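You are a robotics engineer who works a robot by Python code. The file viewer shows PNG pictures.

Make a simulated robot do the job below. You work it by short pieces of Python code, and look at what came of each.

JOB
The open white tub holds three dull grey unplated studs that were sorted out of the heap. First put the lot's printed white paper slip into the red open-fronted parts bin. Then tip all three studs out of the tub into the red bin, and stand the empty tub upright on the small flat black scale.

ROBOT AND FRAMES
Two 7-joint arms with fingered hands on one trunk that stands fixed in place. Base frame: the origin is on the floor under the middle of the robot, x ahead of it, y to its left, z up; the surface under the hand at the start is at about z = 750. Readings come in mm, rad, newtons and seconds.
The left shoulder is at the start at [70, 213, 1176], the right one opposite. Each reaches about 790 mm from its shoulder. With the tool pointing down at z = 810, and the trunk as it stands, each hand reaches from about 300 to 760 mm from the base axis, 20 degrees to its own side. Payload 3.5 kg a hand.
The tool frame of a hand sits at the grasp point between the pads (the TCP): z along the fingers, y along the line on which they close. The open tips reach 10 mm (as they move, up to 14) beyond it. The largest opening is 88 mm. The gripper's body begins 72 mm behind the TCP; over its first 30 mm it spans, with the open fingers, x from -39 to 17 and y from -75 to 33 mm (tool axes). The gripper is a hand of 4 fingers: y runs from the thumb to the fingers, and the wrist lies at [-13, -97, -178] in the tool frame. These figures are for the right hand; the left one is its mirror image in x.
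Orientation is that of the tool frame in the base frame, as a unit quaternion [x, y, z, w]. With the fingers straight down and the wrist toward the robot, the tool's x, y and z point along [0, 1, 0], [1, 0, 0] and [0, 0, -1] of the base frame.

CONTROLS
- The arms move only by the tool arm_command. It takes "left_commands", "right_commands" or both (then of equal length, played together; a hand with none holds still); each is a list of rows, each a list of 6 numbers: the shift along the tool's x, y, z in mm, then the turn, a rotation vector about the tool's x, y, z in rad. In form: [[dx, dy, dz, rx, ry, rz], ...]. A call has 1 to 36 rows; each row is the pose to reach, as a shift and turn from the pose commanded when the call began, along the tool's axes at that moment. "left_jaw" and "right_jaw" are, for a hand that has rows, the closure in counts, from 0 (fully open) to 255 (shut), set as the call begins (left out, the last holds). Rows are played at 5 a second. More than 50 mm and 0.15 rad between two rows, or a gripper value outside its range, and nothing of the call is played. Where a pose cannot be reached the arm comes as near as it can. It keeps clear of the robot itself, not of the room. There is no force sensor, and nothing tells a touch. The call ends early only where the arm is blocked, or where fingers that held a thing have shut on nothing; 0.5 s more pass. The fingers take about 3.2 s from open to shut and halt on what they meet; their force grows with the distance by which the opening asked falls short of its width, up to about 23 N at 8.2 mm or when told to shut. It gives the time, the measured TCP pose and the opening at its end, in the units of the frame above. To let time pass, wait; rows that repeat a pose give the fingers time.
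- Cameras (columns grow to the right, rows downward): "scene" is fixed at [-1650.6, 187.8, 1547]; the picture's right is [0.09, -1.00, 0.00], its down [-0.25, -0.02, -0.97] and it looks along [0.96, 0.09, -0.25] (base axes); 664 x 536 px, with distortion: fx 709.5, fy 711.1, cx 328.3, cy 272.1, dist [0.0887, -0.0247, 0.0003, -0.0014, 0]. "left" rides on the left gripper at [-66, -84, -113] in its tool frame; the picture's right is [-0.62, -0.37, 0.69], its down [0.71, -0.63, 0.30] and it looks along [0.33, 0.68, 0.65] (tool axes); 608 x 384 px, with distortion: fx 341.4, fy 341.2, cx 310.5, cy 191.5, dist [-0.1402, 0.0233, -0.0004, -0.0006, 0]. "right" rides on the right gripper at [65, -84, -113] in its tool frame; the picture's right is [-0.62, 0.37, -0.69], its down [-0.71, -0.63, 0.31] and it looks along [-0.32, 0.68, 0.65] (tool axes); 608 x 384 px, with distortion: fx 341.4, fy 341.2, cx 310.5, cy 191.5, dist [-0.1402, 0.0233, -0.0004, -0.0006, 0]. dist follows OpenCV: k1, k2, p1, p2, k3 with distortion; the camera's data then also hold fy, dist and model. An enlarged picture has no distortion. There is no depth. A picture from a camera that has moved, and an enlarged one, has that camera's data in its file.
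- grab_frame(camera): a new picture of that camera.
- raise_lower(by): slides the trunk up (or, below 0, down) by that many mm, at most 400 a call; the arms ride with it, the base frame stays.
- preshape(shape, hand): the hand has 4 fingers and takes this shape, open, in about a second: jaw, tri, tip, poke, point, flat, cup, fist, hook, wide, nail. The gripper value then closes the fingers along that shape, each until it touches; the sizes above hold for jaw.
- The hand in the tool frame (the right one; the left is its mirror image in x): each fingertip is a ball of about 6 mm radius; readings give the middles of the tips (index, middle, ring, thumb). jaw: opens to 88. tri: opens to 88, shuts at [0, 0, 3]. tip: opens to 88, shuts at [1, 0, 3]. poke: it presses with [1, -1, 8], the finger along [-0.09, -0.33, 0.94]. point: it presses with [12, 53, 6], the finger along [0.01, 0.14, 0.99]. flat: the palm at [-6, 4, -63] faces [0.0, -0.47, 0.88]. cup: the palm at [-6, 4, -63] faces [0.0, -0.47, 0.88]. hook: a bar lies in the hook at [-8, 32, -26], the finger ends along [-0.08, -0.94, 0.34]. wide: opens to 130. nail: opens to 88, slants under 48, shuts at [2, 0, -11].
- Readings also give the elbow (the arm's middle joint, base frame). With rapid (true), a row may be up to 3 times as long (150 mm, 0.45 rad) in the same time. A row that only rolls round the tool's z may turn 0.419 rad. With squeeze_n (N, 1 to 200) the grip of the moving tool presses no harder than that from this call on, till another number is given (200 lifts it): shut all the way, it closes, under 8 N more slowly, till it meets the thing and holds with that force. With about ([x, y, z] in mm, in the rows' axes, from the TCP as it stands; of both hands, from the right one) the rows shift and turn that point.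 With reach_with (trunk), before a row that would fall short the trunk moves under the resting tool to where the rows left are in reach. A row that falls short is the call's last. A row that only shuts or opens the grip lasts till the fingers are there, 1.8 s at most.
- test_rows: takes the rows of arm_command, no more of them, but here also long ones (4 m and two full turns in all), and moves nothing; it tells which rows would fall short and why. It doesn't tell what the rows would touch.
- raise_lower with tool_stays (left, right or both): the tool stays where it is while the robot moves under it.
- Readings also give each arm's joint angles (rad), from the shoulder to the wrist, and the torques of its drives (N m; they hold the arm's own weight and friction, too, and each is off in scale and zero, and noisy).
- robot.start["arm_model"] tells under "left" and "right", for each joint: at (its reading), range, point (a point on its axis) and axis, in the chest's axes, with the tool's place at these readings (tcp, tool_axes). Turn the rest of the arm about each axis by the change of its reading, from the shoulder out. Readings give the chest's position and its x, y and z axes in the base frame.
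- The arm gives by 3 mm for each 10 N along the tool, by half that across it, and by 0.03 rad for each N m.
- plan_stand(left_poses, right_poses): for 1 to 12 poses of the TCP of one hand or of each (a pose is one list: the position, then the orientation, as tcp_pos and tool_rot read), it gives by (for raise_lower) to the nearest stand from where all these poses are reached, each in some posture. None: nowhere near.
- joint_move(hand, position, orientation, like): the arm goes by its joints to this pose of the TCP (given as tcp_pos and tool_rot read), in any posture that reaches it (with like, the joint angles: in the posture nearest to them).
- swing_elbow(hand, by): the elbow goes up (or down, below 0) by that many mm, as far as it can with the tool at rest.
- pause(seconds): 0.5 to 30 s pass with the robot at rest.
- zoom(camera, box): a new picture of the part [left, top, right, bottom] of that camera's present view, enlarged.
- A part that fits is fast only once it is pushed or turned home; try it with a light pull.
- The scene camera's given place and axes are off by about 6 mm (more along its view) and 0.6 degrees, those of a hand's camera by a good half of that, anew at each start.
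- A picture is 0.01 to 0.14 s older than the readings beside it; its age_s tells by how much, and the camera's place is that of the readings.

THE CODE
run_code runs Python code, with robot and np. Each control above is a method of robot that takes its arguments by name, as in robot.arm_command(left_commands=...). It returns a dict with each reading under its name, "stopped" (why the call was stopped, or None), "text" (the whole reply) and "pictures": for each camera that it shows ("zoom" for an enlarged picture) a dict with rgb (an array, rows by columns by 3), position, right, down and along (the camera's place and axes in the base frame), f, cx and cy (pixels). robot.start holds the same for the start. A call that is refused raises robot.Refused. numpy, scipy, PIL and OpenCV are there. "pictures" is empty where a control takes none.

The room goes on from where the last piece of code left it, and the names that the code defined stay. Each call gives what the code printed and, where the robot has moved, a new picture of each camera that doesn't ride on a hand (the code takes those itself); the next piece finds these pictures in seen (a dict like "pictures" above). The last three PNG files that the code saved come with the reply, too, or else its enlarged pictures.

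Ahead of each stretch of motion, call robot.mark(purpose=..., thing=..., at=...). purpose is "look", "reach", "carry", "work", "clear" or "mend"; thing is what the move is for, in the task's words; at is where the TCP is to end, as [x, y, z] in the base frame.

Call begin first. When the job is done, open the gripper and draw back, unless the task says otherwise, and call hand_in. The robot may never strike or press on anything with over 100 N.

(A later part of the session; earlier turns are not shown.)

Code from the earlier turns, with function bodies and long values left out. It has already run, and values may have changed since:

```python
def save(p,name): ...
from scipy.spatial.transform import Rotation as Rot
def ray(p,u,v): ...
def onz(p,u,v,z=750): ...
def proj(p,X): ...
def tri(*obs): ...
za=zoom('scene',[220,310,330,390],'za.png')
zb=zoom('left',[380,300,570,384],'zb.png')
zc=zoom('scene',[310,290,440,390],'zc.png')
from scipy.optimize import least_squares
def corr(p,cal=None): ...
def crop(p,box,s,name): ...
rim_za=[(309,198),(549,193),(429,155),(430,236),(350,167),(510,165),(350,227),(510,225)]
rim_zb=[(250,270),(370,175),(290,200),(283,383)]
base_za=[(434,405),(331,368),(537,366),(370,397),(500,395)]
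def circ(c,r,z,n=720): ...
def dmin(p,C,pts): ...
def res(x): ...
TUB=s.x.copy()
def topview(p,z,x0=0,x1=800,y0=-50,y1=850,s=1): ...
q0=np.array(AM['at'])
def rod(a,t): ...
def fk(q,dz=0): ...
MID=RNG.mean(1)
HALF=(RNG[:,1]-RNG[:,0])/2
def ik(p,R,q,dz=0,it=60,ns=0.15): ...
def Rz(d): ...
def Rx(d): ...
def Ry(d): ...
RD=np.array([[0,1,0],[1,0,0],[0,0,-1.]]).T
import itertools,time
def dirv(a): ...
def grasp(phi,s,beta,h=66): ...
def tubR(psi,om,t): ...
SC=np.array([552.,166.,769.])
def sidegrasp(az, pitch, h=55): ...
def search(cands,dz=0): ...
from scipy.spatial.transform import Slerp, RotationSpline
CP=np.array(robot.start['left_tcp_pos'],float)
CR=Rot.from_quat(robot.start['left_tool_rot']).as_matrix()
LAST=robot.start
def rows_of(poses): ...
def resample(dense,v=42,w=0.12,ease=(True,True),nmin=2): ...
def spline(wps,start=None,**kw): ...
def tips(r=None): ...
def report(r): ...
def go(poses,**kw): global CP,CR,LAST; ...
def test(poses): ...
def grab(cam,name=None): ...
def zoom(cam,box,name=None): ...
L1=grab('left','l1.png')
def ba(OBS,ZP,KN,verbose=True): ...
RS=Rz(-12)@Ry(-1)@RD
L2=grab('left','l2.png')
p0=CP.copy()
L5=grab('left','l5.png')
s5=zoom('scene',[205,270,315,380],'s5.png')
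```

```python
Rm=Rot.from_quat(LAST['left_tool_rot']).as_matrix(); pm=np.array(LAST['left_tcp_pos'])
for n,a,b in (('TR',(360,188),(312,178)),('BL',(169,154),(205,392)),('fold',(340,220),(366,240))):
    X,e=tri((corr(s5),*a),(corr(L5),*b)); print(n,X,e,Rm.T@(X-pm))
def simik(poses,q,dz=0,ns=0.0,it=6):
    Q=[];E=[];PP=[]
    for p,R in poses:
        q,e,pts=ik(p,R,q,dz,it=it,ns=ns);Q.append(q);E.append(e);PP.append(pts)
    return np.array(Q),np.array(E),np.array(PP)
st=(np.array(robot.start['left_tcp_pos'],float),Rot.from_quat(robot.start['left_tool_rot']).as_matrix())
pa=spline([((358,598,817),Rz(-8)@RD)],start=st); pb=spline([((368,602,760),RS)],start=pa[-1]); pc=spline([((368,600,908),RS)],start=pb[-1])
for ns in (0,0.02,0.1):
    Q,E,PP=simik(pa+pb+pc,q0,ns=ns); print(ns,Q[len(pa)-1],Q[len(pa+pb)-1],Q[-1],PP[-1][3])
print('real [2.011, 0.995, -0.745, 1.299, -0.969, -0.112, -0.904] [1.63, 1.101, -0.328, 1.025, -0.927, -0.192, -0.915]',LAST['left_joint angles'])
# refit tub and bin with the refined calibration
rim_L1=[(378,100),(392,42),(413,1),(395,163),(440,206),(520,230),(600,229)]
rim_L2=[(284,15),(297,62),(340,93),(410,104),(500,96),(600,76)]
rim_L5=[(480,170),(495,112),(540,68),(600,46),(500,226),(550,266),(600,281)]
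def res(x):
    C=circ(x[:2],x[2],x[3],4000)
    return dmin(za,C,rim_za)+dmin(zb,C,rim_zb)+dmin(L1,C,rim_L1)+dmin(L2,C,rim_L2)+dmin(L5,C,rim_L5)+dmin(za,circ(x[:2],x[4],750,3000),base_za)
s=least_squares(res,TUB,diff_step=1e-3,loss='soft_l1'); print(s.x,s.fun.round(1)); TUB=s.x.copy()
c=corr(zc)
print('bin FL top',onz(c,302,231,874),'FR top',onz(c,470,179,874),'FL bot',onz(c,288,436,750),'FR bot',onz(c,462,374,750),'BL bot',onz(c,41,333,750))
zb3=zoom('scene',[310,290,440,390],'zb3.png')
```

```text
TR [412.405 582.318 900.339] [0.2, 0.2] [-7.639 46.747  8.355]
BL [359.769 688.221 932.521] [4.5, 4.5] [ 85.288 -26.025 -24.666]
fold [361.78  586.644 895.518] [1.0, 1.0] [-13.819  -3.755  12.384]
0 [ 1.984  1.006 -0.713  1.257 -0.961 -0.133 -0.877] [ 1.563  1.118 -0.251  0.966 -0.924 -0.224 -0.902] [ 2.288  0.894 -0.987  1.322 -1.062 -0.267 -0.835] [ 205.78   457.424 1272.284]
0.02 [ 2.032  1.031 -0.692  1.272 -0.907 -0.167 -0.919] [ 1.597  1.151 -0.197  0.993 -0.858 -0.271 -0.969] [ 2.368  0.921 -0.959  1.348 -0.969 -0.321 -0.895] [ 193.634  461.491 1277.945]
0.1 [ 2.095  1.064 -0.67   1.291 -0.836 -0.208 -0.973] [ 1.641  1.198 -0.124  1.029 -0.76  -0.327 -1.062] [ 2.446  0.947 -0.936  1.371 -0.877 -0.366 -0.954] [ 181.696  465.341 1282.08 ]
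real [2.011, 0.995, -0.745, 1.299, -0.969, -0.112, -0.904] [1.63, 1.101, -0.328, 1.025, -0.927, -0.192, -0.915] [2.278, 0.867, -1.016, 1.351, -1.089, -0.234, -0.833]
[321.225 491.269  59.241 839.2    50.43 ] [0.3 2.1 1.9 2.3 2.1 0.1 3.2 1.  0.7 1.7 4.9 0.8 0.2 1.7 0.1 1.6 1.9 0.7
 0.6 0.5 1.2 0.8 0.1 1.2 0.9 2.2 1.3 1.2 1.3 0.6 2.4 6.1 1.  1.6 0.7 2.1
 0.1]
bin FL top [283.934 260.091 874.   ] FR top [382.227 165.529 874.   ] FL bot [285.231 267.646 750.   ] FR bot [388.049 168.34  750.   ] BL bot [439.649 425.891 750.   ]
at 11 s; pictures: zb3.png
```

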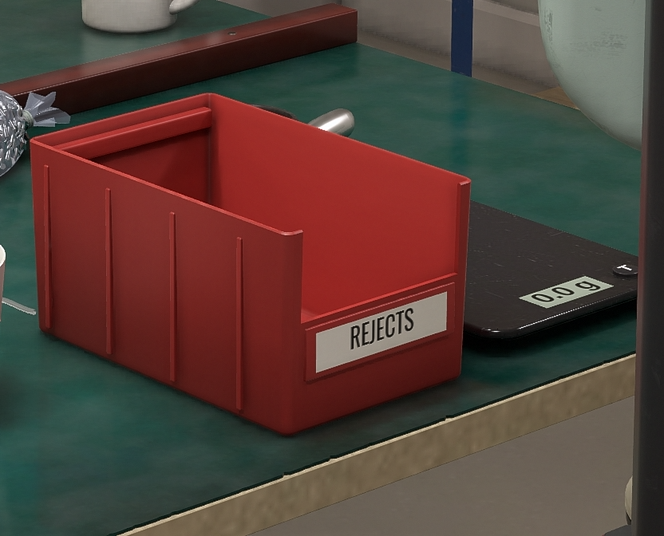

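```python
BC=np.array([412.5,296.5]); BA=45.5; BU=dirv(BA); BV=dirv(BA+90); B0=np.array([*BC,0.])
TB=np.array([321.2,491.3,750.])
def binp(u,v,z): return B0+u*BU+v*BV+[0,0,z]
def tobin(X): X=np.atleast_2d(X)-B0; return np.stack([X@BU,X@BV,X[:,2]],1)
BOX=np.array([[[-115,69,750],[115,75,874]],[[-115,-75,750],[115,-69,874]],[[100,-73,750],[115,73,874]],[[-116,-73,750],[-110,73,815]]],float)
def dbin(X):
    Y=tobin(X)[:,None,:]; return np.linalg.norm(np.maximum(np.maximum(BOX[:,0]-Y,Y-BOX[:,1]),0),axis=2).min(1)
HS=[(-5,6,3,6),(9,6,3,6),(23,6,0,6)]+[(x,y,z,r) for x in (-7,10,28) for y,z,r in ((18,-25,8),(25,-50,8),(22,-70,11))]+[(0,-7,3,6),(0,-22,-22,8),(-3,-32,-50,10),(-3,-35,-80,14),(11,-10,-90,28),(13,-48,-114,33),(13,-65,-135,28),(13,-97,-178,35),(-69,-90,-119,17),(-40,-72,-117,8)]
HS=np.array(HS,float)
RH=np.array(robot.start['right_tcp_pos'])+(HS[:,:3]*[-1,1,1])@RD.T; RH=np.c_[RH,HS[:,3]]
RH=np.vstack([RH,[[507,74,1175,8],[607,70,1175,12]]])
def clear(p,R,pts=None):
    X=p+HS[:,:3]@R.T; r=HS[:,3]
    if pts is not None:
        X=np.vstack([X,pts[4]+np.linspace(0,1,6)[:,None]*(pts[3]-pts[4])]); r=np.concatenate([r,np.full(6,40)])
    return (dbin(X)-r).min(), (np.linalg.norm(X[:,None]-RH[:,:3],axis=2)-r[:,None]-RH[:,3]).min()
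TS=np.vstack([circ((0,0),50.5+8.5*h/90,h,37) for h in np.linspace(0,90,10)]+[circ((0,0),r,0,25) for r in (10,25,40)])
def tilt(T): return np.degrees(np.arccos(np.clip(T[2,2],-1,1)))
def lowdir(T): d=T.T@[0,0,-1.]; return np.degrees(np.arctan2(d[1],d[0]))
def overbin(T,c,gap=10):
    # tub origin such that the mouth's centre is over c and the tub clears the bin by gap
    o=np.array([c[0],c[1],0])-T@[0,0,90.]; o[2]=874+gap-(TS@T.T)[:,2].min(); return o
qcur=np.array(LAST['left_joint angles'])
out=[];t0=time.time()
for s,az,beta in itertools.product((1,),range(-30,121,30),(-20,0,20,40)):
    phi=az+180 if s else az
    g,R=grasp(phi,s,beta)
    pp=spline([(TB+g+[0,0,60],R),(TB+g,R),(TB+g+[0,0,140],R)],v=80,w=0.3,ease=(0,0))
    Q,E,PP=simik(pp,qcur,it=4)
    if E.max()>5: print('x',az,beta);continue
    cg=clear(TB+g,R)[0]; qg=Q[-1]; m0=np.abs((Q-MID)/HALF).max()
    for rel,waz in itertools.product((120,150,180,210,240),(60,90,120,150)):
        psi=phi+rel; om=(waz-psi+180)%360-180
        F=tubR(psi,om,128); rv=Rot.from_matrix(F).as_rotvec()
        Ts=[Rot.from_rotvec(rv*k).as_matrix() for k in np.linspace(0.1,1,10)]
        po=[(overbin(T,BC)+T@g,T@R) for T in Ts]
        Q,E,PP=simik(po,qg,it=4)
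        if E[2:].max()>5: continue
        cl=np.array([clear(p,R_,pts) for (p,R_),pts in zip(po,PP)]).min(0)
        rel100=[(lowdir(T)-phi)%360 for T in Ts if tilt(T)>90][0]
        out.append((round(np.abs(np.diff(np.vstack([qg,Q]),axis=0)).sum(),2),round(max(m0,np.abs((Q-MID)/HALF).max()),2),az,beta,rel,waz,round(np.degrees(np.linalg.norm(rv))),round(rel100),round(cg),cl.round(),Q[-1].round(2)))
out.sort(key=lambda o:o[0]+5*o[1])
for o in out[:45]: print(*o)
print(len(out),time.time()-t0)
```

```text
x -30 40
x 0 40
x 30 20
x 30 40
x 60 -20
x 60 0
x 60 40
x 90 -20
6.62 0.91 120 20 150 150 135 166 21 [27. 29.] [ 2.78  1.88 -0.23  1.62 -0.26 -1.15  1.3 ]
6.94 0.97 90 40 180 150 135 196 6 [43. 24.] [ 2.68  1.49 -0.45  1.79 -0.63 -0.87  0.88]
6.95 0.99 90 0 150 150 144 174 47 [39. 67.] [ 2.74  1.61 -0.63  1.85 -0.88 -0.69  1.69]
7.01 0.99 60 20 180 150 144 204 14 [41. 80.] [ 2.74  1.49 -0.71  1.96 -0.89 -0.57  1.02]
8.06 0.79 120 40 180 120 128 180 6 [46. 36.] [ 1.3   1.3   1.13  1.33 -0.44 -1.51  0.9 ]
7.97 0.81 120 40 210 90 135 194 6 [54. 31.] [ 1.71  1.2   0.62  1.33 -0.51 -1.52  0.5 ]
7.19 0.99 -30 -20 180 120 167 220 150 [ 44. 224.] [ 2.12  1.28 -0.34  1.97 -1.25 -0.43  1.51]
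7.34 0.99 -30 20 210 150 167 250 140 [ 39. 141.] [ 1.83  1.23 -0.21  2.21 -1.42 -0.05  0.39]
7.4 0.98 0 -20 180 120 155 212 146 [ 45. 191.] [ 1.99  1.17 -0.34  1.95 -1.42 -0.37  1.54]
7.42 0.98 90 20 180 150 135 196 31 [41. 41.] [ 2.75  1.5  -0.71  1.96 -0.89 -0.57  1.02]
7.84 0.9 120 40 210 120 130 202 6 [49. 29.] [ 2.69  1.39 -0.41  1.8  -0.45 -0.93  0.42]
7.51 0.99 90 40 210 120 128 210 6 [49. 24.] [ 2.48  1.3  -0.33  1.78 -0.68 -0.9   0.52]
7.74 0.97 120 0 180 120 128 180 31 [41. 35.] [ 2.9   1.6  -0.66  1.77 -0.68 -0.91  1.29]
7.66 0.99 -30 0 210 120 155 242 146 [ 30. 166.] [ 1.68  1.26 -0.01  1.91 -1.43 -0.41  0.87]
7.7 0.99 60 20 210 120 130 218 14 [36. 86.] [ 2.65  1.49 -0.53  1.87 -0.76 -0.76  0.64]
7.73 0.99 -30 20 240 120 144 264 140 [ 28. 143.] [ 1.65  1.24 -0.03  1.99 -1.44 -0.29  0.15]
7.75 0.99 90 0 180 120 130 188 47 [41. 72.] [ 2.61  1.61 -0.35  1.78 -0.64 -0.92  1.28]
7.83 0.99 120 40 180 150 130 188 6 [43. 34.] [ 2.95  1.51 -0.69  1.8  -0.57 -0.88  0.85]
7.95 0.99 0 0 180 150 167 220 135 [ 40. 144.] [ 1.84  1.27 -0.17  2.12 -1.41 -0.17  1.1 ]
8.1 0.99 90 20 210 120 128 210 31 [36. 45.] [ 2.62  1.49 -0.51  1.86 -0.77 -0.76  0.65]
8.17 0.98 30 -20 150 150 167 190 128 [ 49. 153.] [ 2.06  1.14 -0.43  2.09 -1.43 -0.16  1.86]
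8.27 0.98 90 40 180 120 130 188 6 [46. 22.] [ 1.29  1.29  1.13  1.33 -0.49 -1.51  0.95]
8.31 0.98 30 -20 180 120 144 204 128 [ 45. 157.] [ 1.99  1.16 -0.34  1.95 -1.42 -0.37  1.54]
8.28 0.99 120 20 180 150 130 188 21 [41. 24.] [ 2.95  1.51 -0.89  1.96 -0.86 -0.57  1.01]
8.48 0.95 120 20 210 120 130 202 21 [36. 22.] [ 2.86  1.51 -0.72  1.87 -0.72 -0.77  0.63]
8.3 0.99 0 0 210 120 144 234 135 [ 30. 145.] [ 1.68  1.26 -0.02  1.91 -1.44 -0.4   0.87]
8.3 0.99 90 40 210 90 130 202 6 [54. 20.] [ 1.69  1.2   0.62  1.32 -0.59 -1.52  0.56]
8.75 0.92 120 20 180 90 130 172 21 [43. 26.] [ 1.21  1.11  1.29  1.07 -0.18 -1.84  0.91]
8.41 0.99 90 0 180 150 135 196 47 [40. 77.] [ 2.8   1.55 -0.88  2.15 -1.03 -0.26  1.04]
8.43 0.99 -30 20 210 120 155 242 140 [ 36. 128.] [ 1.92  1.11 -0.28  1.76 -1.44 -0.54  0.87]
9.14 0.87 120 20 150 120 130 158 21 [26. 28.] [ 0.72  1.15  1.9   1.13 -0.13 -1.74  1.32]
8.71 0.99 -30 -20 210 90 144 234 150 [ 26. 222.] [ 1.34  1.3   0.46  1.63 -1.44 -0.73  1.4 ]
8.73 0.99 90 40 210 150 130 218 6 [48. 26.] [ 2.84  1.29 -0.86  2.19 -0.83 -0.25  0.38]
9.28 0.88 120 40 240 90 144 216 6 [47. 24.] [ 2.33  1.4  -0.07  1.7  -0.49 -1.06  0.  ]
8.76 0.99 60 20 210 150 135 226 14 [39. 89.] [ 2.77  1.54 -0.87  2.24 -1.   -0.13  0.34]
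9.57 0.83 120 40 240 60 155 208 6 [57. 27.] [ 1.52  1.16  0.81  1.21 -0.52 -1.67  0.08]
9.54 0.84 120 20 180 120 128 180 21 [41. 25.] [ 1.31  1.36  0.86  1.47 -1.01 -1.18  1.42]
8.81 0.99 -30 0 180 120 167 220 146 [ 41. 153.] [ 1.81  1.22 -0.03  1.65 -1.4  -0.69  1.59]
8.93 0.99 0 20 210 120 144 234 118 [ 36. 107.] [ 1.92  1.11 -0.28  1.76 -1.45 -0.53  0.87]
8.94 0.99 0 20 180 150 167 220 118 [ 41. 107.] [ 1.93  1.16 -0.29  1.89 -1.44 -0.39  1.17]
8.98 0.99 90 0 210 120 128 210 47 [30. 82.] [ 2.79  1.61 -0.79  1.97 -0.94 -0.56  0.75]
9.66 0.86 120 -20 150 90 128 150 28 [54. 46.] [ 1.22  1.27  1.3   1.29 -0.27 -1.58  1.84]
9.03 0.99 90 40 240 90 135 224 6 [47. 29.] [ 2.23  1.32 -0.09  1.67 -0.72 -1.03  0.12]
9.24 0.96 0 -20 150 120 167 190 146 [ 49. 175.] [ 1.93  1.17 -0.11  1.6  -1.37 -0.72  2.29]
9.22 0.97 120 0 150 90 128 150 31 [40. 26.] [ 1.16  1.02  1.37  0.94  0.   -1.96  1.39]
111 3.4378674030303955
at 11 s; pictures: none, as the robot has not moved
```

```python
out=[];t0=time.time()
for dz,az,beta in itertools.product((0,90),range(-30,91,30),(-20,0,20,35)):
    phi=az+180
    g,R=grasp(phi,1,beta)
    pp=spline([(TB+g+[0,0,60],R),(TB+g,R),(TB+g+[0,0,140],R)],v=80,w=0.3,ease=(0,0))
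    Q,E,PP=simik(pp,qcur,dz,it=6,ns=0.05)
    if E.max()>5: print('x',dz,az,beta);continue
    cg=clear(TB+g,R)[0]; qg=Q[-1]; m0=np.abs((Q-MID)/HALF).max()
    for rel,waz in itertools.product((120,140,160,180,200),(90,110,130,150)):
        psi=phi+rel; om=(waz-psi+180)%360-180
        F=tubR(psi,om,125); rv=Rot.from_matrix(F).as_rotvec()
        Ts=[Rot.from_rotvec(rv*k).as_matrix() for k in np.linspace(0.1,1,10)]
        po=[(overbin(T,BC)+T@g,T@R) for T in Ts]
        Q,E,PP=simik(po,qg,dz,it=6,ns=0.05)
        if E[2:].max()>5: continue
        cl=np.array([clear(p,R_,pts) for (p,R_),pts in zip(po,PP)]).min(0)
        rel100=[(lowdir(T)-phi)%360 for T in Ts if tilt(T)>90][0]
        out.append((round(np.abs(np.diff(np.vstack([qg,Q]),axis=0)).sum(),2),round(max(m0,np.abs((Q-MID)/HALF).max()),2),dz,az,beta,rel,waz,round(np.degrees(np.linalg.norm(rv))),round(rel100),round(cg),cl.round(),qg.round(1),Q[-1].round(1)))
out.sort(key=lambda o:o[0]+10*o[1])
for o in out[:45]: print(*o)
print(len(out),time.time()-t0)
```

```text
x 0 0 35
x 0 30 20
x 0 30 35
x 0 60 -20
x 0 60 0
x 0 90 -20
6.51 0.9 0 0 -20 180 130 157 214 146 [ 50. 224.] [ 2.5  0.7 -1.4  1.9 -1.3 -0.3 -0.8] [ 2.4  1.3 -0.6  2.2 -1.1 -0.2  1.3]
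6.91 0.88 0 -30 0 200 130 162 236 146 [ 40. 207.] [ 2.5  0.7 -1.4  1.8 -1.3 -0.4 -1.3] [ 2.3  1.4 -0.4  2.1 -1.1 -0.4  0.9]
6.69 0.91 0 0 -20 160 150 175 205 146 [ 54. 224.] [ 2.5  0.7 -1.4  1.9 -1.3 -0.3 -0.8] [ 2.4  1.3 -0.6  2.3 -1.1 -0.1  1.6]
6.69 0.91 0 0 -20 200 130 149 228 146 [ 36. 234.] [ 2.5  0.7 -1.4  1.9 -1.3 -0.3 -0.8] [ 2.3  1.7 -0.3  2.2 -0.9 -0.2  0.8]
6.62 0.92 0 90 20 160 150 139 180 31 [40. 35.] [ 2.4 -0.1 -0.5  2.2  0.3 -0.4  1.1] [ 2.8  1.6 -0.5  1.8 -0.7 -0.9  1.4]
6.74 0.91 0 0 -20 180 150 166 219 146 [ 47. 235.] [ 2.5  0.7 -1.4  1.9 -1.3 -0.3 -0.8] [ 2.3  1.7 -0.3  2.4 -1.   0.1  1. ]
6.96 0.89 0 0 -20 200 110 142 223 146 [ 39. 225.] [ 2.5  0.7 -1.4  1.9 -1.3 -0.3 -0.8] [ 2.3  1.5 -0.4  2.  -1.  -0.5  1.1]
7.17 0.88 0 -30 0 200 150 171 242 146 [ 39. 217.] [ 2.5  0.7 -1.4  1.8 -1.3 -0.4 -1.3] [ 2.3  1.8 -0.3  2.3 -0.9 -0.1  0.5]
6.82 0.92 0 90 20 180 130 129 188 31 [46. 39.] [ 2.4 -0.1 -0.5  2.2  0.3 -0.4  1.1] [ 2.6  1.6 -0.3  1.7 -0.4 -1.   1. ]
6.85 0.92 0 -30 -20 200 110 153 231 150 [ 37. 253.] [ 2.5  0.9 -1.2  1.4 -1.3 -0.8 -0.8] [ 2.3  1.5 -0.4  2.  -1.  -0.5  1.1]
6.96 0.92 0 -30 -20 180 130 171 222 150 [ 42. 255.] [ 2.5  0.9 -1.2  1.4 -1.3 -0.8 -0.8] [ 2.4  1.4 -0.6  2.2 -1.1 -0.2  1.3]
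6.87 0.93 0 90 0 140 150 145 165 47 [40. 63.] [ 2.5 -0.1 -0.5  2.4  0.2  0.   1.2] [ 2.7  1.6 -0.5  1.8 -0.8 -0.8  1.9]
7.0 0.92 0 -30 -20 200 130 162 236 150 [ 31. 262.] [ 2.5  0.9 -1.2  1.4 -1.3 -0.8 -0.8] [ 2.2  1.8 -0.2  2.3 -0.9 -0.2  0.8]
7.38 0.9 0 0 -20 160 130 166 199 146 [ 53. 213.] [ 2.5  0.7 -1.4  1.9 -1.3 -0.3 -0.8] [ 2.5  1.3 -0.6  2.  -1.  -0.5  1.8]
7.48 0.89 0 0 -20 180 110 149 208 146 [ 50. 214.] [ 2.5  0.7 -1.4  1.9 -1.3 -0.3 -0.8] [ 2.4  1.3 -0.4  1.9 -1.  -0.6  1.6]
7.0 0.94 0 90 0 160 130 133 171 47 [47. 67.] [ 2.5 -0.1 -0.5  2.4  0.2  0.   1.2] [ 2.7  1.6 -0.3  1.7 -0.5 -1.   1.6]
7.23 0.92 0 0 -20 200 150 157 234 146 [ 36. 245.] [ 2.5  0.7 -1.4  1.9 -1.3 -0.3 -0.8] [ 2.5  2.2 -0.4  2.4 -0.8  0.1  0.3]
8.17 0.83 90 90 35 180 110 126 184 13 [50. -0.] [ 2.   0.1 -0.1  1.8  0.8 -0.5  0.9] [ 1.1  1.   1.2  1.  -0.1 -1.7  0.5]
7.7 0.88 0 -30 0 180 130 171 222 146 [ 48. 198.] [ 2.5  0.7 -1.4  1.8 -1.3 -0.4 -1.3] [ 2.4  1.4 -0.4  1.9 -1.  -0.6  1.3]
8.21 0.83 90 90 35 200 90 126 196 13 [56.  2.] [ 2.   0.1 -0.1  1.8  0.8 -0.5  0.9] [ 1.3  1.   1.   1.  -0.1 -1.7  0.2]
7.23 0.94 0 90 35 200 130 126 204 13 [50. 28.] [ 2.2 -0.2 -0.5  2.   0.4 -0.7  0.9] [ 2.8  1.4 -0.5  1.9 -0.6 -0.8  0.7]
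7.43 0.92 0 -30 -20 180 110 162 216 150 [ 50. 244.] [ 2.5  0.9 -1.2  1.4 -1.3 -0.8 -0.8] [ 2.5  1.4 -0.5  1.9 -0.9 -0.7  1.5]
6.88 0.99 0 60 35 180 150 142 203 7 [47. 49.] [ 2.3 -0.3 -0.5  2.3  0.3 -0.   0.7] [ 2.9  1.5 -0.7  1.9 -0.7 -0.8  0.9]
6.9 0.99 0 60 35 200 130 131 210 7 [50. 56.] [ 2.3 -0.3 -0.5  2.3  0.3 -0.   0.7] [ 2.8  1.4 -0.6  1.9 -0.5 -0.8  0.6]
7.45 0.94 0 90 35 200 110 125 200 13 [51. 26.] [ 2.2 -0.2 -0.5  2.   0.4 -0.7  0.9] [ 2.   1.3  0.3  1.6 -0.4 -1.2  0.6]
7.36 0.95 0 90 0 160 150 139 180 47 [46. 70.] [ 2.5 -0.1 -0.5  2.4  0.2  0.   1.2] [ 2.8  1.5 -0.8  2.  -0.9 -0.5  1.5]
8.13 0.88 0 -30 0 200 110 153 231 146 [ 39. 198.] [ 2.5  0.7 -1.4  1.8 -1.3 -0.4 -1.3] [ 2.2  1.5 -0.1  1.8 -0.9 -0.8  1. ]
7.23 0.97 0 90 35 180 150 133 191 13 [47. 26.] [ 2.2 -0.2 -0.5  2.   0.4 -0.7  0.9] [ 2.9  1.5 -0.7  1.9 -0.7 -0.8  0.9]
9.03 0.79 90 90 35 200 110 125 200 13 [51.  2.] [ 2.   0.1 -0.1  1.8  0.8 -0.5  0.9] [ 1.2  1.2  0.9  1.3 -0.5 -1.3  0.6]
7.05 0.99 0 60 20 160 150 149 188 14 [40. 74.] [ 2.4 -0.2 -0.6  2.4  0.1  0.2  0.7] [ 2.7  1.6 -0.4  1.8 -0.6 -0.9  1.4]
7.19 0.98 0 -30 20 200 150 171 242 140 [ 45. 171.] [ 2.5  0.6 -1.4  2.1 -1.3 -0.1 -1.8] [ 2.3  1.3 -0.5  2.2 -1.1 -0.2  0.6]
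7.69 0.93 0 90 35 180 110 126 184 13 [50. 22.] [ 2.2 -0.2 -0.5  2.   0.4 -0.7  0.9] [ 1.4  1.2  1.1  1.3 -0.2 -1.6  0.8]
7.81 0.92 0 -30 -20 200 150 171 242 150 [ 24. 271.] [ 2.5  0.9 -1.2  1.4 -1.3 -0.8 -0.8] [ 2.4  2.3 -0.3  2.4 -0.7  0.1  0.3]
7.24 0.98 0 0 0 180 150 166 219 135 [ 47. 164.] [ 2.5  0.5 -1.4  2.2 -1.2 -0.  -1.2] [ 2.3  1.4 -0.5  2.2 -1.1 -0.2  1.1]
8.84 0.82 90 60 35 200 90 125 202 7 [56. 28.] [ 2.1  0.1 -0.1  2.2  0.9  0.1  0.8] [ 1.3  1.   0.9  1.  -0.  -1.7  0.1]
7.15 0.99 0 60 20 180 150 142 203 14 [46. 83.] [ 2.4 -0.2 -0.6  2.4  0.1  0.2  0.7] [ 2.8  1.4 -0.7  2.  -0.9 -0.5  1. ]
7.76 0.93 0 90 35 180 130 129 188 13 [47. 26.] [ 2.2 -0.2 -0.5  2.   0.4 -0.7  0.9] [ 1.7  1.4  0.6  1.6 -0.6 -1.2  1. ]
7.3 0.98 0 0 0 200 150 157 234 135 [ 39. 171.] [ 2.5  0.5 -1.4  2.2 -1.2 -0.  -1.2] [ 2.2  1.8 -0.2  2.3 -0.9 -0.1  0.5]
7.63 0.95 0 90 0 180 130 129 188 47 [48. 74.] [ 2.5 -0.1 -0.5  2.4  0.2  0.   1.2] [ 2.7  1.5 -0.7  1.9 -0.9 -0.6  1.3]
7.73 0.94 0 90 35 200 90 126 196 13 [56. 23.] [ 2.2 -0.2 -0.5  2.   0.4 -0.7  0.9] [ 1.7  1.2  0.7  1.3 -0.3 -1.6  0.5]
7.34 0.98 0 0 0 200 130 149 228 135 [ 41. 164.] [ 2.5  0.5 -1.4  2.2 -1.2 -0.  -1.2] [ 2.3  1.4 -0.4  2.1 -1.1 -0.4  0.9]
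8.38 0.88 90 60 20 200 130 131 210 14 [43. 62.] [ 2.2  0.3 -0.2  2.3  0.7  0.4  0.8] [ 2.7  1.8 -0.4  1.7 -0.3 -0.8  0.4]
8.74 0.85 90 90 35 160 130 133 171 13 [36. -2.] [ 2.   0.1 -0.1  1.8  0.8 -0.5  0.9] [ 0.8  1.   1.7  0.9 -0.  -1.7  0.8]
7.56 0.97 0 90 20 180 150 133 191 31 [46. 41.] [ 2.4 -0.1 -0.5  2.2  0.3 -0.4  1.1] [ 2.8  1.4 -0.8  2.  -0.9 -0.5  1. ]
7.77 0.95 0 90 20 200 130 126 204 31 [43. 44.] [ 2.4 -0.1 -0.5  2.2  0.3 -0.4  1.1] [ 2.8  1.4 -0.7  1.9 -0.8 -0.6  0.8]
402 11.60743522644043
at 11 s; pictures: none, as the robot has not moved
```

```python
SL=np.array([[-14,-4,13],[-8,47,9],[95,-26,-25],[105,40,10],[100,0,15],[45,45,15]])
for az,tl,be in ((-44,15,0),(-38,12,0),(-38,10,-5),(-35,5,0)):
    RB=Rz(az)@Ry(tl)@RD@Ry(be)
    pB=binp(-30,2,783)
    path=spline([((378,450,935),Rz((az-12)/2)@Ry(tl/2)@RD),(binp(-30,2,925),RB)])
    path2=spline([(pB,RB)],start=path[-1],v=30)
    Q,E,PP=simik(path+path2,qcur)
    print(az,tl,be,E.max().round(1),Q[len(path)-1],Q[-1],np.array([clear(p,R,pts) for (p,R),pts in zip(path+path2,PP)]).min(0),'slip',min(dbin(p+SL@R.T).min() for p,R in path+path2),(pB+SL@RB.T)[:,2].min())
    r=robot.test_rows(left_commands=rows_of(path+path2)); print(r['text'])
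```

```text
-44 15 0 0.0 [ 2.257 -0.174 -0.779  2.171 -1.023 -0.042 -0.979] [ 1.844 -0.051 -0.612  1.945 -0.916  0.258 -0.978] [20.573 77.652] slip 24.68941657363314 756.8642555760506
every row is in reach
left fingertips at the last pose, as now bent (base frame): [[386.0, 271.0, 780.0], [395.0, 284.0, 783.0], [403.0, 293.0, 785.0], [388.0, 278.0, 785.0]]
-38 12 0 0.0 [ 2.275 -0.134 -0.768  2.214 -1.012  0.029 -0.947] [ 1.849 -0.003 -0.59   1.978 -0.919  0.332 -0.955] [19.247 84.608] slip 21.48113979206586 758.9717599021938
every row is in reach
left fingertips at the last pose, as now bent (base frame): [[387.0, 271.0, 780.0], [395.0, 285.0, 782.0], [402.0, 295.0, 785.0], [387.0, 278.0, 785.0]]
-38 10 -5 0.0 [ 2.266 -0.048 -0.769  2.165 -1.049 -0.038 -0.934] [ 1.843  0.088 -0.578  1.924 -0.965  0.243 -0.963] [ 13.31  100.355] slip 22.8542825748641 756.6075037691476
every row is in reach
left fingertips at the last pose, as now bent (base frame): [[387.0, 271.0, 780.0], [394.0, 285.0, 782.0], [401.0, 295.0, 783.0], [387.0, 278.0, 785.0]]
-35 5 0 0.0 [ 2.287 -0.02  -0.765  2.269 -1.054  0.121 -1.052] [ 1.839  0.133 -0.551  2.007 -0.993  0.413 -1.093] [  5.358 109.52 ] slip 20.007078309720043 764.1350711049791
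every row is in reach
left fingertips at the last pose, as now bent (base frame): [[387.0, 271.0, 780.0], [394.0, 285.0, 782.0], [401.0, 296.0, 785.0], [387.0, 278.0, 785.0]]
at 11 s; pictures: scene
```

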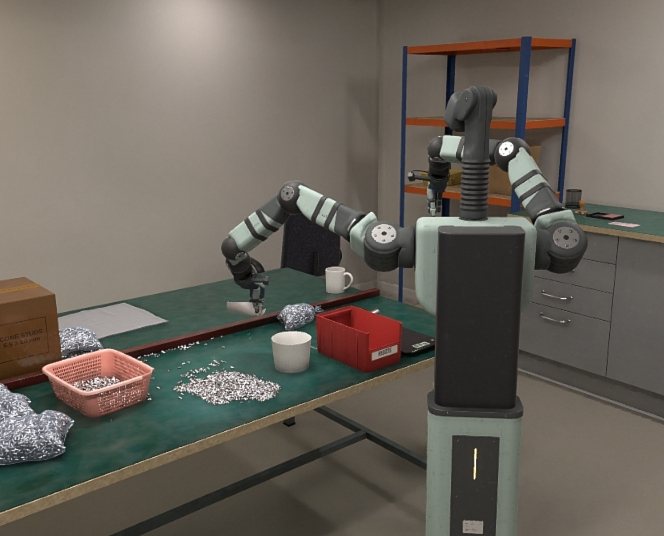

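```python
OFF=np.array([-1.5,-0.5,2.3])
RB=Rz(-44)@Ry(15)@RD
path=spline([((378,460,940),Rz(-28)@Ry(7)@RD),(binp(-22,12,938),Rz(-43)@Ry(14)@RD),(binp(-30,2,900)-OFF,RB),(binp(-30,2,783)-OFF,RB)],v=36)
print(len(path),min(dbin(p+SL@R.T).min() for p,R in path),np.array([clear(p,R) for p,R in path]).min(0))
go(path)
L6=grab('left','l6.png')
s6=zoom('scene',[300,260,440,385],'s6.png')
```

```text
16 23.281427452606266 [ 19.853 222.637]
t 15.0 stopped None | tcp [389.8, 276.1, 781.2] err [-1.7 -0.9  0.5] [ 0.    -0.002 -0.003] open 0.0
 tips(tool) [[-4.8, 2.4, 3.3], [9.6, 2.5, 4.9], [23.3, -0.9, 0.7], [2.9, -0.1, -0.2]] 
 tips(base) [[387.5, 271.6, 777.4], [397.3, 282.2, 775.8], [405.3, 293.5, 780.8], [391.8, 278.2, 781.4]]
 q [1.843, -0.056, -0.607, 1.958, -0.915, 0.274, -0.988] tau [18.4, -1.29, -2.05, 0.08, -0.45, 0.17, 0.05] elbow [360.5, 214.3, 1231.9] chest [4.2, 1.6, 1176.1]
at 15 s; pictures: scene, l6.png, s6.png
```

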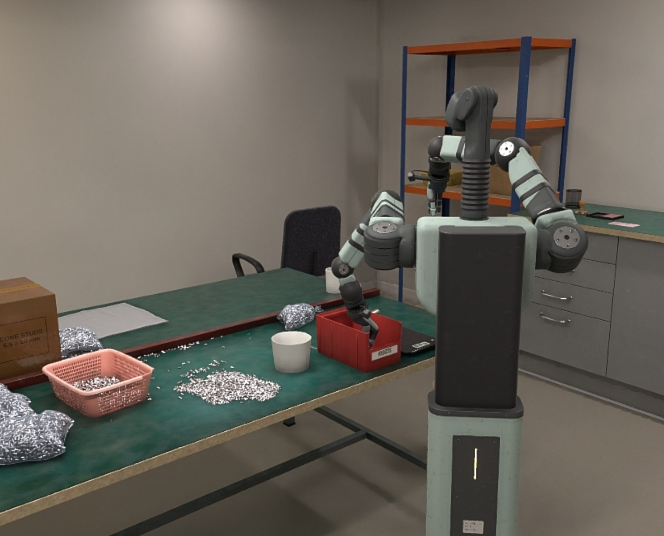

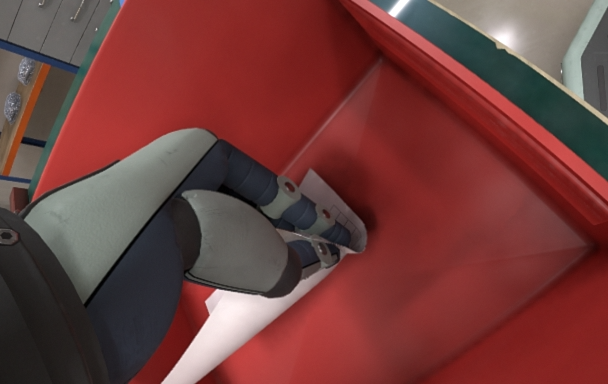

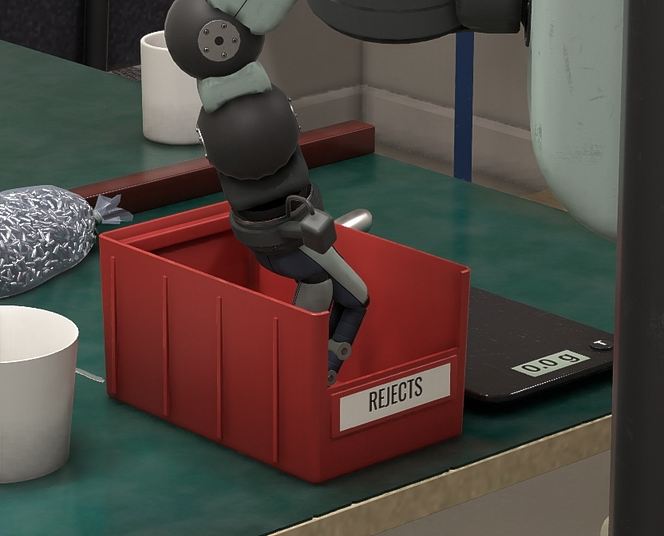

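```python
robot.mark(purpose='clear',thing='printed white paper slip',at=[390,277,900])
go([(CP,CR)],left_jaw=95)
L7=grab('left','l7.png')
```

```text
t 16.1 stopped None | tcp [390.1, 275.4, 780.5] err [-1.4 -1.6 -0.2] [ 0.002 -0.001 -0.003] open 55.9
 tips(tool) [[-4.4, 34.2, 3.7], [8.8, 34.2, 2.5], [23.1, 33.9, 0.4], [-0.2, -34.5, 3.7]] 
 tips(base) [[410.0, 249.9, 768.0], [419.5, 259.2, 769.2], [429.6, 269.2, 771.4], [365.4, 299.1, 785.9]]
 q [1.845, -0.056, -0.607, 1.96, -0.915, 0.274, -0.988] tau [17.91, -0.82, -1.95, -0.36, -0.52, 0.11, 0.06] elbow [360.5, 214.3, 1231.9] chest [4.2, 1.4, 1176.1]
at 16 s; pictures: scene, l7.png
```

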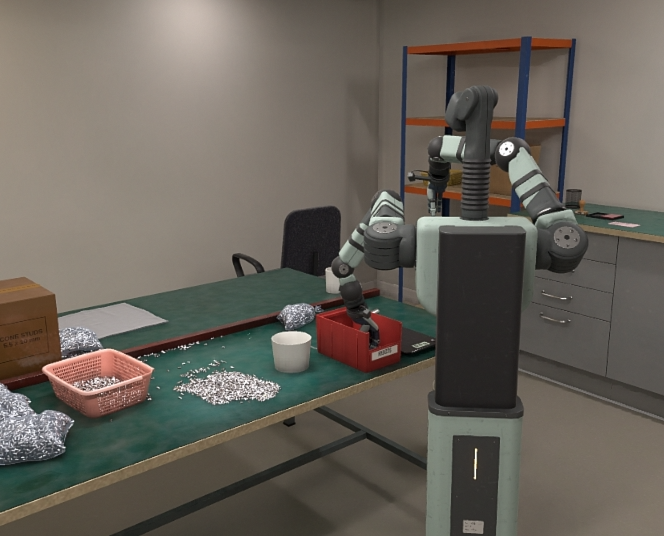

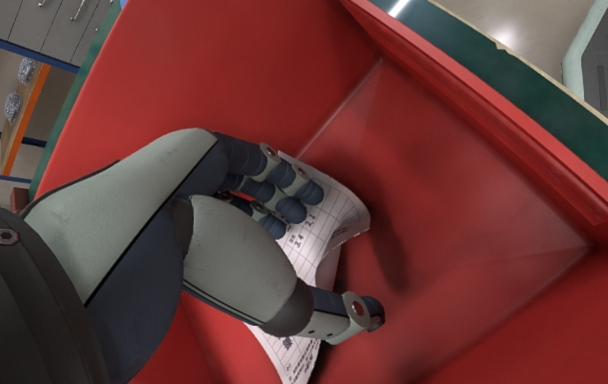

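```python
go(spline([(CP+[0,0,125],CR)],v=42))
L8=grab('left','l8.png')
qcur=np.array(LAST['left_joint angles'])
out=[]
for az,beta in itertools.product((-50,-35,-20,-5,10),(-20,-10,0)):
    phi=az+180
    g,R=grasp(phi,1,beta)
    pp=spline([(TB+g+[0,0,80],R),(TB+g,R),(TB+g+[0,0,140],R)],v=60,w=0.3,ease=(0,0))
    Q,E,PP=simik(pp,qcur,0,it=4)
    if E.max()>5: print('x',az,beta);continue
    qg=Q[-1]; m0=np.abs((Q-MID)/HALF).max()
    for rel,waz in itertools.product((150,165,180,195,210),(90,105,120,135,150)):
        psi=phi+rel; om=(waz-psi+180)%360-180
        F=tubR(psi,om,125); rv=Rot.from_matrix(F).as_rotvec()
        Ts=[Rot.from_rotvec(rv*k).as_matrix() for k in np.linspace(0.05,1,20)]
        po=[(overbin(T,BC+(TB[:2]-BC)*max(0,1-tilt(T)/85))+T@g,T@R) for T in Ts]
        Q,E,PP=simik(po,qg,0,it=3)
        if E[2:].max()>5: continue
        cl=np.array([clear(p,R_,pts) for (p,R_),pts in zip(po,PP)]).min(0)
        rel100=[(lowdir(T)-phi)%360 for T in Ts if tilt(T)>90][0]
        out.append((round(np.abs(np.diff(np.vstack([qg,Q]),axis=0)).sum(),2),round(max(m0,np.abs((Q-MID)/HALF).max()),2),az,beta,rel,waz,round(np.degrees(np.linalg.norm(rv))),round(rel100),cl.round(),qg.round(1),Q[-1].round(1),PP[-1][3].round()))
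out.sort(key=lambda o:o[0]+10*o[1])
for o in out[:30]: print(*o)
```

```text
t 18.0 stopped None | tcp [389.4, 276.8, 905.8] err [-2.1 -0.2  0.1] [ 0.002 -0.001 -0.003] open 56.0
 tips(tool) [[-4.4, 34.2, 3.7], [9.5, 32.8, 2.6], [23.1, 33.9, 0.4], [-0.2, -34.5, 3.7]] 
 tips(base) [[409.3, 251.3, 893.3], [418.3, 262.0, 894.8], [428.9, 270.6, 896.7], [364.7, 300.5, 911.2]]
 q [2.211, -0.166, -0.757, 2.173, -1.012, 0.016, -0.997] tau [15.49, -0.61, -2.28, -2.43, -0.48, 0.12, 0.02] elbow [317.8, 183.5, 1335.5] chest [3.9, 1.3, 1175.6]
x -50 -20
x -35 -20
5.15 0.94 -5 -10 195 120 149 223 [ 42. 286.] [ 2.4  0.7 -1.4  2.  -1.4 -0.2 -1. ] [ 2.   1.3 -0.3  2.  -1.3 -0.4  1.2] [ 153.  497. 1184.]
4.96 0.96 10 -20 180 135 155 212 [ 51. 275.] [ 2.4  0.7 -1.4  2.  -1.4 -0.1 -0.8] [ 2.1  1.2 -0.4  2.2 -1.3 -0.1  1.3] [ 158.  495. 1194.]
5.18 0.94 -5 -10 180 135 162 220 [ 49. 280.] [ 2.4  0.7 -1.4  2.  -1.4 -0.2 -1. ] [ 2.1  1.2 -0.4  2.1 -1.3 -0.3  1.3] [ 159.  494. 1198.]
5.24 0.94 -5 0 195 135 155 227 [ 43. 263.] [ 2.4  0.6 -1.4  2.1 -1.3 -0.1 -1.2] [ 2.   1.2 -0.3  2.1 -1.4 -0.2  1. ] [ 162.  494. 1185.]
5.26 0.94 -20 0 195 135 162 235 [ 43. 286.] [ 2.4  0.6 -1.4  1.9 -1.4 -0.2 -1.2] [ 2.1  1.3 -0.3  2.1 -1.3 -0.3  0.9] [ 146.  499. 1184.]
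5.06 0.96 10 -20 195 120 144 219 [ 42. 281.] [ 2.4  0.7 -1.4  2.  -1.4 -0.1 -0.8] [ 2.   1.3 -0.3  2.1 -1.3 -0.3  1.1] [ 141.  500. 1176.]
5.37 0.93 10 -10 195 135 149 223 [ 41. 276.] [ 2.4  0.6 -1.4  2.2 -1.3 -0.  -0.9] [ 1.9  1.4 -0.1  2.2 -1.3 -0.2  0.9] [ 134.  502. 1165.]
5.1 0.96 10 -20 180 120 149 208 [ 50. 275.] [ 2.4  0.7 -1.4  2.  -1.4 -0.1 -0.8] [ 2.1  1.1 -0.4  2.  -1.4 -0.3  1.5] [ 180.  485. 1210.]
5.31 0.94 -20 0 210 120 149 238 [ 35. 290.] [ 2.4  0.6 -1.4  1.9 -1.4 -0.2 -1.2] [ 1.9  1.3 -0.1  2.  -1.3 -0.4  0.8] [ 140.  500. 1170.]
4.97 0.98 -5 -20 180 120 155 212 [ 50. 282.] [ 2.4  0.8 -1.4  1.8 -1.4 -0.3 -0.8] [ 2.2  1.2 -0.4  2.  -1.3 -0.4  1.5] [ 163.  492. 1209.]
5.18 0.96 -20 -10 195 120 155 227 [ 42. 290.] [ 2.4  0.7 -1.4  1.7 -1.4 -0.4 -1. ] [ 2.1  1.3 -0.3  2.  -1.2 -0.4  1.1] [ 135.  501. 1182.]
5.2 0.96 10 -20 165 150 169 210 [ 54. 272.] [ 2.4  0.7 -1.4  2.  -1.4 -0.1 -0.8] [ 2.1  1.2 -0.4  2.3 -1.4  0.   1.4] [ 162.  493. 1200.]
5.41 0.94 -5 -10 195 135 155 227 [ 41. 282.] [ 2.4  0.7 -1.4  2.  -1.4 -0.2 -1. ] [ 2.   1.4 -0.1  2.2 -1.2 -0.2  0.9] [ 111.  505. 1161.]
5.42 0.94 -5 -10 165 150 175 215 [ 50. 278.] [ 2.4  0.7 -1.4  2.  -1.4 -0.2 -1. ] [ 2.1  1.2 -0.4  2.2 -1.3 -0.2  1.5] [ 155.  495. 1198.]
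5.22 0.96 10 -20 165 135 162 205 [ 53. 269.] [ 2.4  0.7 -1.4  2.  -1.4 -0.1 -0.8] [ 2.2  1.1 -0.5  2.1 -1.4 -0.2  1.7] [ 186.  481. 1222.]
5.03 0.98 -5 -20 195 120 149 223 [ 42. 286.] [ 2.4  0.8 -1.4  1.8 -1.4 -0.3 -0.8] [ 2.1  1.4 -0.3  2.1 -1.2 -0.3  1.1] [ 124.  504. 1174.]
5.24 0.96 -20 -10 180 135 169 225 [ 49. 285.] [ 2.4  0.7 -1.4  1.7 -1.4 -0.4 -1. ] [ 2.2  1.3 -0.4  2.1 -1.2 -0.3  1.3] [ 142.  499. 1196.]
5.48 0.94 -5 0 210 120 144 234 [ 35. 267.] [ 2.4  0.6 -1.4  2.1 -1.3 -0.1 -1.2] [ 1.9  1.3 -0.2  2.  -1.3 -0.4  0.8] [ 156.  496. 1171.]
5.28 0.96 10 -10 180 135 155 212 [ 49. 257.] [ 2.4  0.6 -1.4  2.2 -1.3 -0.  -0.9] [ 2.   1.2 -0.4  2.1 -1.4 -0.2  1.3] [ 174.  489. 1199.]
5.08 0.98 -5 -20 180 135 162 220 [ 50. 280.] [ 2.4  0.8 -1.4  1.8 -1.4 -0.3 -0.8] [ 2.2  1.3 -0.4  2.2 -1.3 -0.1  1.3] [ 140.  500. 1192.]
5.5 0.94 -20 0 180 150 175 230 [ 47. 283.] [ 2.4  0.6 -1.4  1.9 -1.4 -0.2 -1.2] [ 2.1  1.3 -0.3  2.2 -1.3 -0.2  1.1] [ 141.  500. 1184.]
5.51 0.94 -20 0 195 120 155 227 [ 42. 273.] [ 2.4  0.6 -1.4  1.9 -1.4 -0.2 -1.2] [ 2.   1.2 -0.3  1.9 -1.3 -0.5  1.2] [ 163.  493. 1190.]
5.13 0.98 -5 -20 165 135 169 210 [ 53. 278.] [ 2.4  0.8 -1.4  1.8 -1.4 -0.3 -0.8] [ 2.2  1.2 -0.5  2.1 -1.3 -0.3  1.7] [ 167.  489. 1221.]
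5.44 0.95 10 -10 195 120 144 219 [ 42. 263.] [ 2.4  0.6 -1.4  2.2 -1.3 -0.  -0.9] [ 2.   1.2 -0.3  2.  -1.4 -0.4  1.2] [ 167.  492. 1185.]
5.55 0.94 -20 0 180 135 169 225 [ 48. 270.] [ 2.4  0.6 -1.4  1.9 -1.4 -0.2 -1.2] [ 2.1  1.2 -0.4  2.  -1.3 -0.4  1.3] [ 162.  493. 1198.]
5.46 0.95 -5 0 180 150 169 225 [ 46. 260.] [ 2.4  0.6 -1.4  2.1 -1.3 -0.1 -1.2] [ 2.   1.2 -0.3  2.2 -1.4 -0.1  1.1] [ 159.  495. 1186.]
5.77 0.92 -5 0 210 135 149 238 [ 35. 279.] [ 2.4  0.6 -1.4  2.1 -1.3 -0.1 -1.2] [ 1.6  1.4  0.1  2.2 -1.3 -0.2  0.6] [ 128.  502. 1149.]
5.59 0.94 -5 -10 180 120 155 212 [ 49. 266.] [ 2.4  0.7 -1.4  2.  -1.4 -0.2 -1. ] [ 2.1  1.2 -0.3  1.9 -1.3 -0.5  1.5] [ 172.  489. 1200.]
5.49 0.95 10 -10 180 150 162 220 [ 48. 272.] [ 2.4  0.6 -1.4  2.2 -1.3 -0.  -0.9] [ 1.9  1.3 -0.2  2.3 -1.3 -0.   1. ] [ 139.  501. 1169.]
5.19 0.98 -5 -20 195 105 144 219 [ 43. 289.] [ 2.4  0.8 -1.4  1.8 -1.4 -0.3 -0.8] [ 2.   1.3 -0.2  1.9 -1.2 -0.6  1.4] [ 148.  498. 1183.]
at 18 s; pictures: scene, l8.png
```

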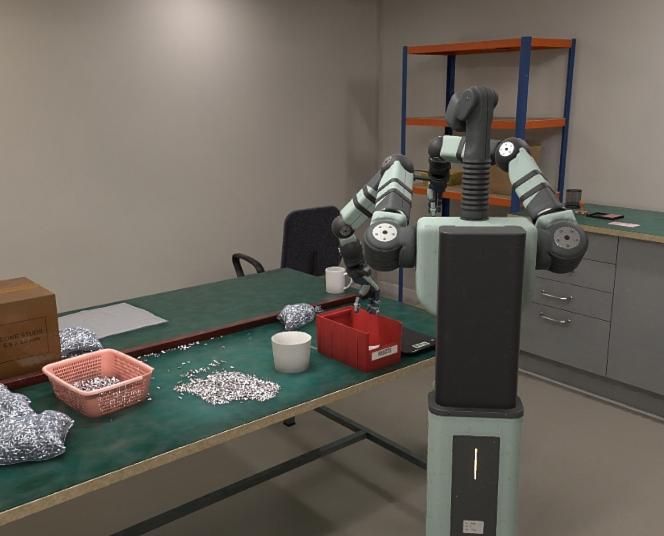

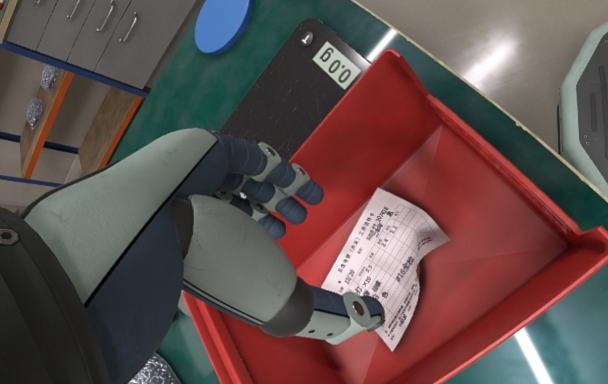

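```python
AZ,BE=5,-10
phi=AZ+180
g,RG=grasp(phi,1,BE)
psi=phi+185; om=(120-psi+180)%360-180
F=tubR(psi,om,128); rv=Rot.from_matrix(F).as_rotvec()
Ts=[Rot.from_rotvec(rv*k).as_matrix() for k in np.linspace(0.1,1,10)]
for T in Ts:
    m=T[:,2]; print(round(tilt(T)),round((lowdir(T)-phi)%360),round(np.degrees(np.arctan2(m[1],m[0]))))
po=[(overbin(T,BC+(TB[:2]-BC)*max(0,1-tilt(T)/70))+T@g,T@RG) for T in Ts]
seq=[(TB+g+[0,0,70],RG),(TB+g,RG),(TB+g+[0,0,140],RG)]+po
for yaw in (-70,-50,-30):
    Y=Rz(yaw); sl=Slerp([0,1],Rot.from_matrix([F,Y]))
    back=[]
    for k in np.linspace(0.1,1,10):
        T=sl(k).as_matrix(); back.append((overbin(T,BC+(SC[:2]-BC)*k)+T@g,T@RG))
    back.append((SC+Y@g,Y@RG))
    Q,E,PP=simik(seq+back,qcur,it=8)
    print(yaw,np.degrees(Rot.from_matrix(F.T@Y).magnitude()),E.round().max(),np.array([clear(p,R_,pts) for (p,R_),pts in zip(seq+back,PP)]).min(0)); print(Q[12::2].round(2),Q[-1])
    print(robot.test_rows(left_commands=rows_of(seq+back))['text'])
```

```text
14 237 68
28 234 71
42 231 74
56 228 77
69 224 81
83 219 86
95 214 91
108 207 98
119 198 107
128 185 120
-70 180.0 1.0 [ 27.989 117.318]
[[ 1.89  1.19 -0.22  1.84 -1.43 -0.47  1.45]
 [ 1.61  1.12  0.17  1.55 -1.45 -0.7   1.13]
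 [ 1.56  0.97  0.31  1.28 -1.45 -0.9   0.81]
 [ 1.76  0.75  0.1   1.16 -1.44 -0.93  0.42]
 [ 1.96  0.45 -0.23  1.16 -1.38 -0.76 -0.07]
 [ 2.05  0.12 -0.5   1.29 -1.25 -0.43 -0.64]] [ 1.754  0.167 -0.42   1.118 -1.152 -0.324 -0.728]
every row is in reach
left fingertips at the last pose, as now bent (base frame): [[536.0, 182.0, 834.0], [548.0, 189.0, 832.0], [562.0, 194.0, 832.0], [512.0, 247.0, 833.0]]
-50 171.2685747238384 0.0 [ 20.901 101.29 ]
[[ 1.89  1.19 -0.22  1.84 -1.43 -0.47  1.45]
 [ 1.83  1.04 -0.11  1.67 -1.43 -0.59  1.08]
 [ 1.88  0.83 -0.17  1.55 -1.39 -0.63  0.69]
 [ 2.07  0.56 -0.34  1.56 -1.32 -0.57  0.28]
 [ 2.18  0.28 -0.47  1.6  -1.22 -0.42 -0.15]
 [ 2.19  0.   -0.53  1.67 -1.08 -0.15 -0.59]] [ 1.888  0.064 -0.45   1.518 -1.004  0.004 -0.665]
every row is in reach
left fingertips at the last pose, as now bent (base frame): [[531.0, 177.0, 834.0], [540.0, 187.0, 832.0], [551.0, 197.0, 832.0], [486.0, 229.0, 833.0]]
-30 162.75405576959017 0.0 [23.756 76.005]
[[ 1.89  1.19 -0.22  1.84 -1.43 -0.47  1.45]
 [ 1.97  0.97 -0.28  1.78 -1.39 -0.5   1.06]
 [ 2.06  0.72 -0.37  1.76 -1.31 -0.45  0.66]
 [ 2.22  0.41 -0.49  1.83 -1.2  -0.34  0.31]
 [ 2.3   0.12 -0.53  1.89 -1.08 -0.16 -0.04]
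 [ 2.29 -0.14 -0.51  1.94 -0.93  0.12 -0.36]] [ 1.962 -0.07  -0.436  1.785 -0.86   0.32  -0.426]
every row is in reach
left fingertips at the last pose, as now bent (base frame): [[529.0, 170.0, 834.0], [534.0, 183.0, 832.0], [541.0, 195.0, 832.0], [468.0, 203.0, 833.0]]
at 18 s; pictures: scene
```

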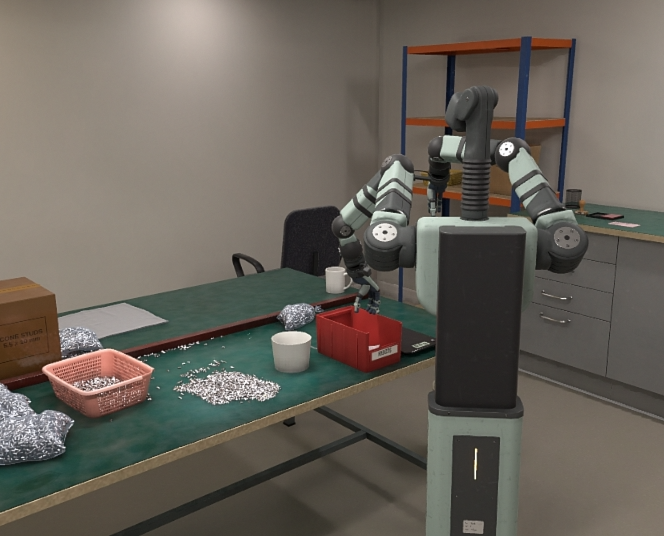

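```python
robot.mark(purpose='reach',thing='open white tub',at=[float(x) for x in (TB+g).round()])
OFF=np.array([-1.7,-0.5,1.5])
path=spline([((330,375,915),Rz(-22)@Ry(8)@RD@Ry(-5)),(TB+g+[0,0,58]-OFF,RG)])
print(len(path),np.array([clear(p,R) for p,R in path]).min(0),min(dbin(p+np.array(LAST['left_fingertips'])@R.T).min() for p,R in path))
go(path)
LAST=robot.preshape(shape='tri',hand='left'); report(LAST)
L9=grab('left','l9.png')
s9=zoom('scene',[240,270,350,380],'s9.png')
```

```text
10 [ 30.514 237.038] 32.51267863484153
t 20.4 stopped None | tcp [265.8, 487.2, 873.5] err [-2.3  0.2  1. ] [ 0.    -0.005  0.001] open 56.0
 tips(tool) [[-4.4, 34.2, 3.7], [9.5, 32.8, 2.6], [23.1, 33.9, 0.4], [-0.2, -34.5, 3.7]] 
 tips(base) [[300.3, 485.3, 870.8], [297.7, 499.0, 869.5], [297.6, 512.8, 869.3], [231.5, 483.3, 869.7]]
 q [2.295, 0.813, -1.21, 2.032, -1.215, 0.061, -1.066] tau [6.53, -11.76, -1.4, -0.9, -0.82, 0.15, -0.02] elbow [214.0, 447.9, 1288.9] chest [3.3, 2.8, 1175.7]
t 21.3 stopped None | tcp [266.0, 486.8, 873.5] err [-2.1 -0.2  1. ] [ 0.002 -0.004 -0.   ] open 80.9
 tips(tool) [[-6.8, 48.8, 1.9], [6.4, 49.0, 4.1], [21.0, -5.8, -45.2], [-0.6, -49.8, 1.3]] 
 tips(base) [[315.2, 484.0, 873.0], [314.3, 496.6, 868.5], [257.6, 514.6, 914.4], [216.5, 481.7, 872.1]]
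 q [2.295, 0.812, -1.208, 2.033, -1.215, 0.061, -1.068] tau [7.11, -11.45, -1.59, -1.26, -0.89, 0.07, 0.04] elbow [215.0, 444.7, 1287.7] chest [3.5, 2.5, 1175.7]
at 22 s; pictures: scene, l9.png, s9.png
```

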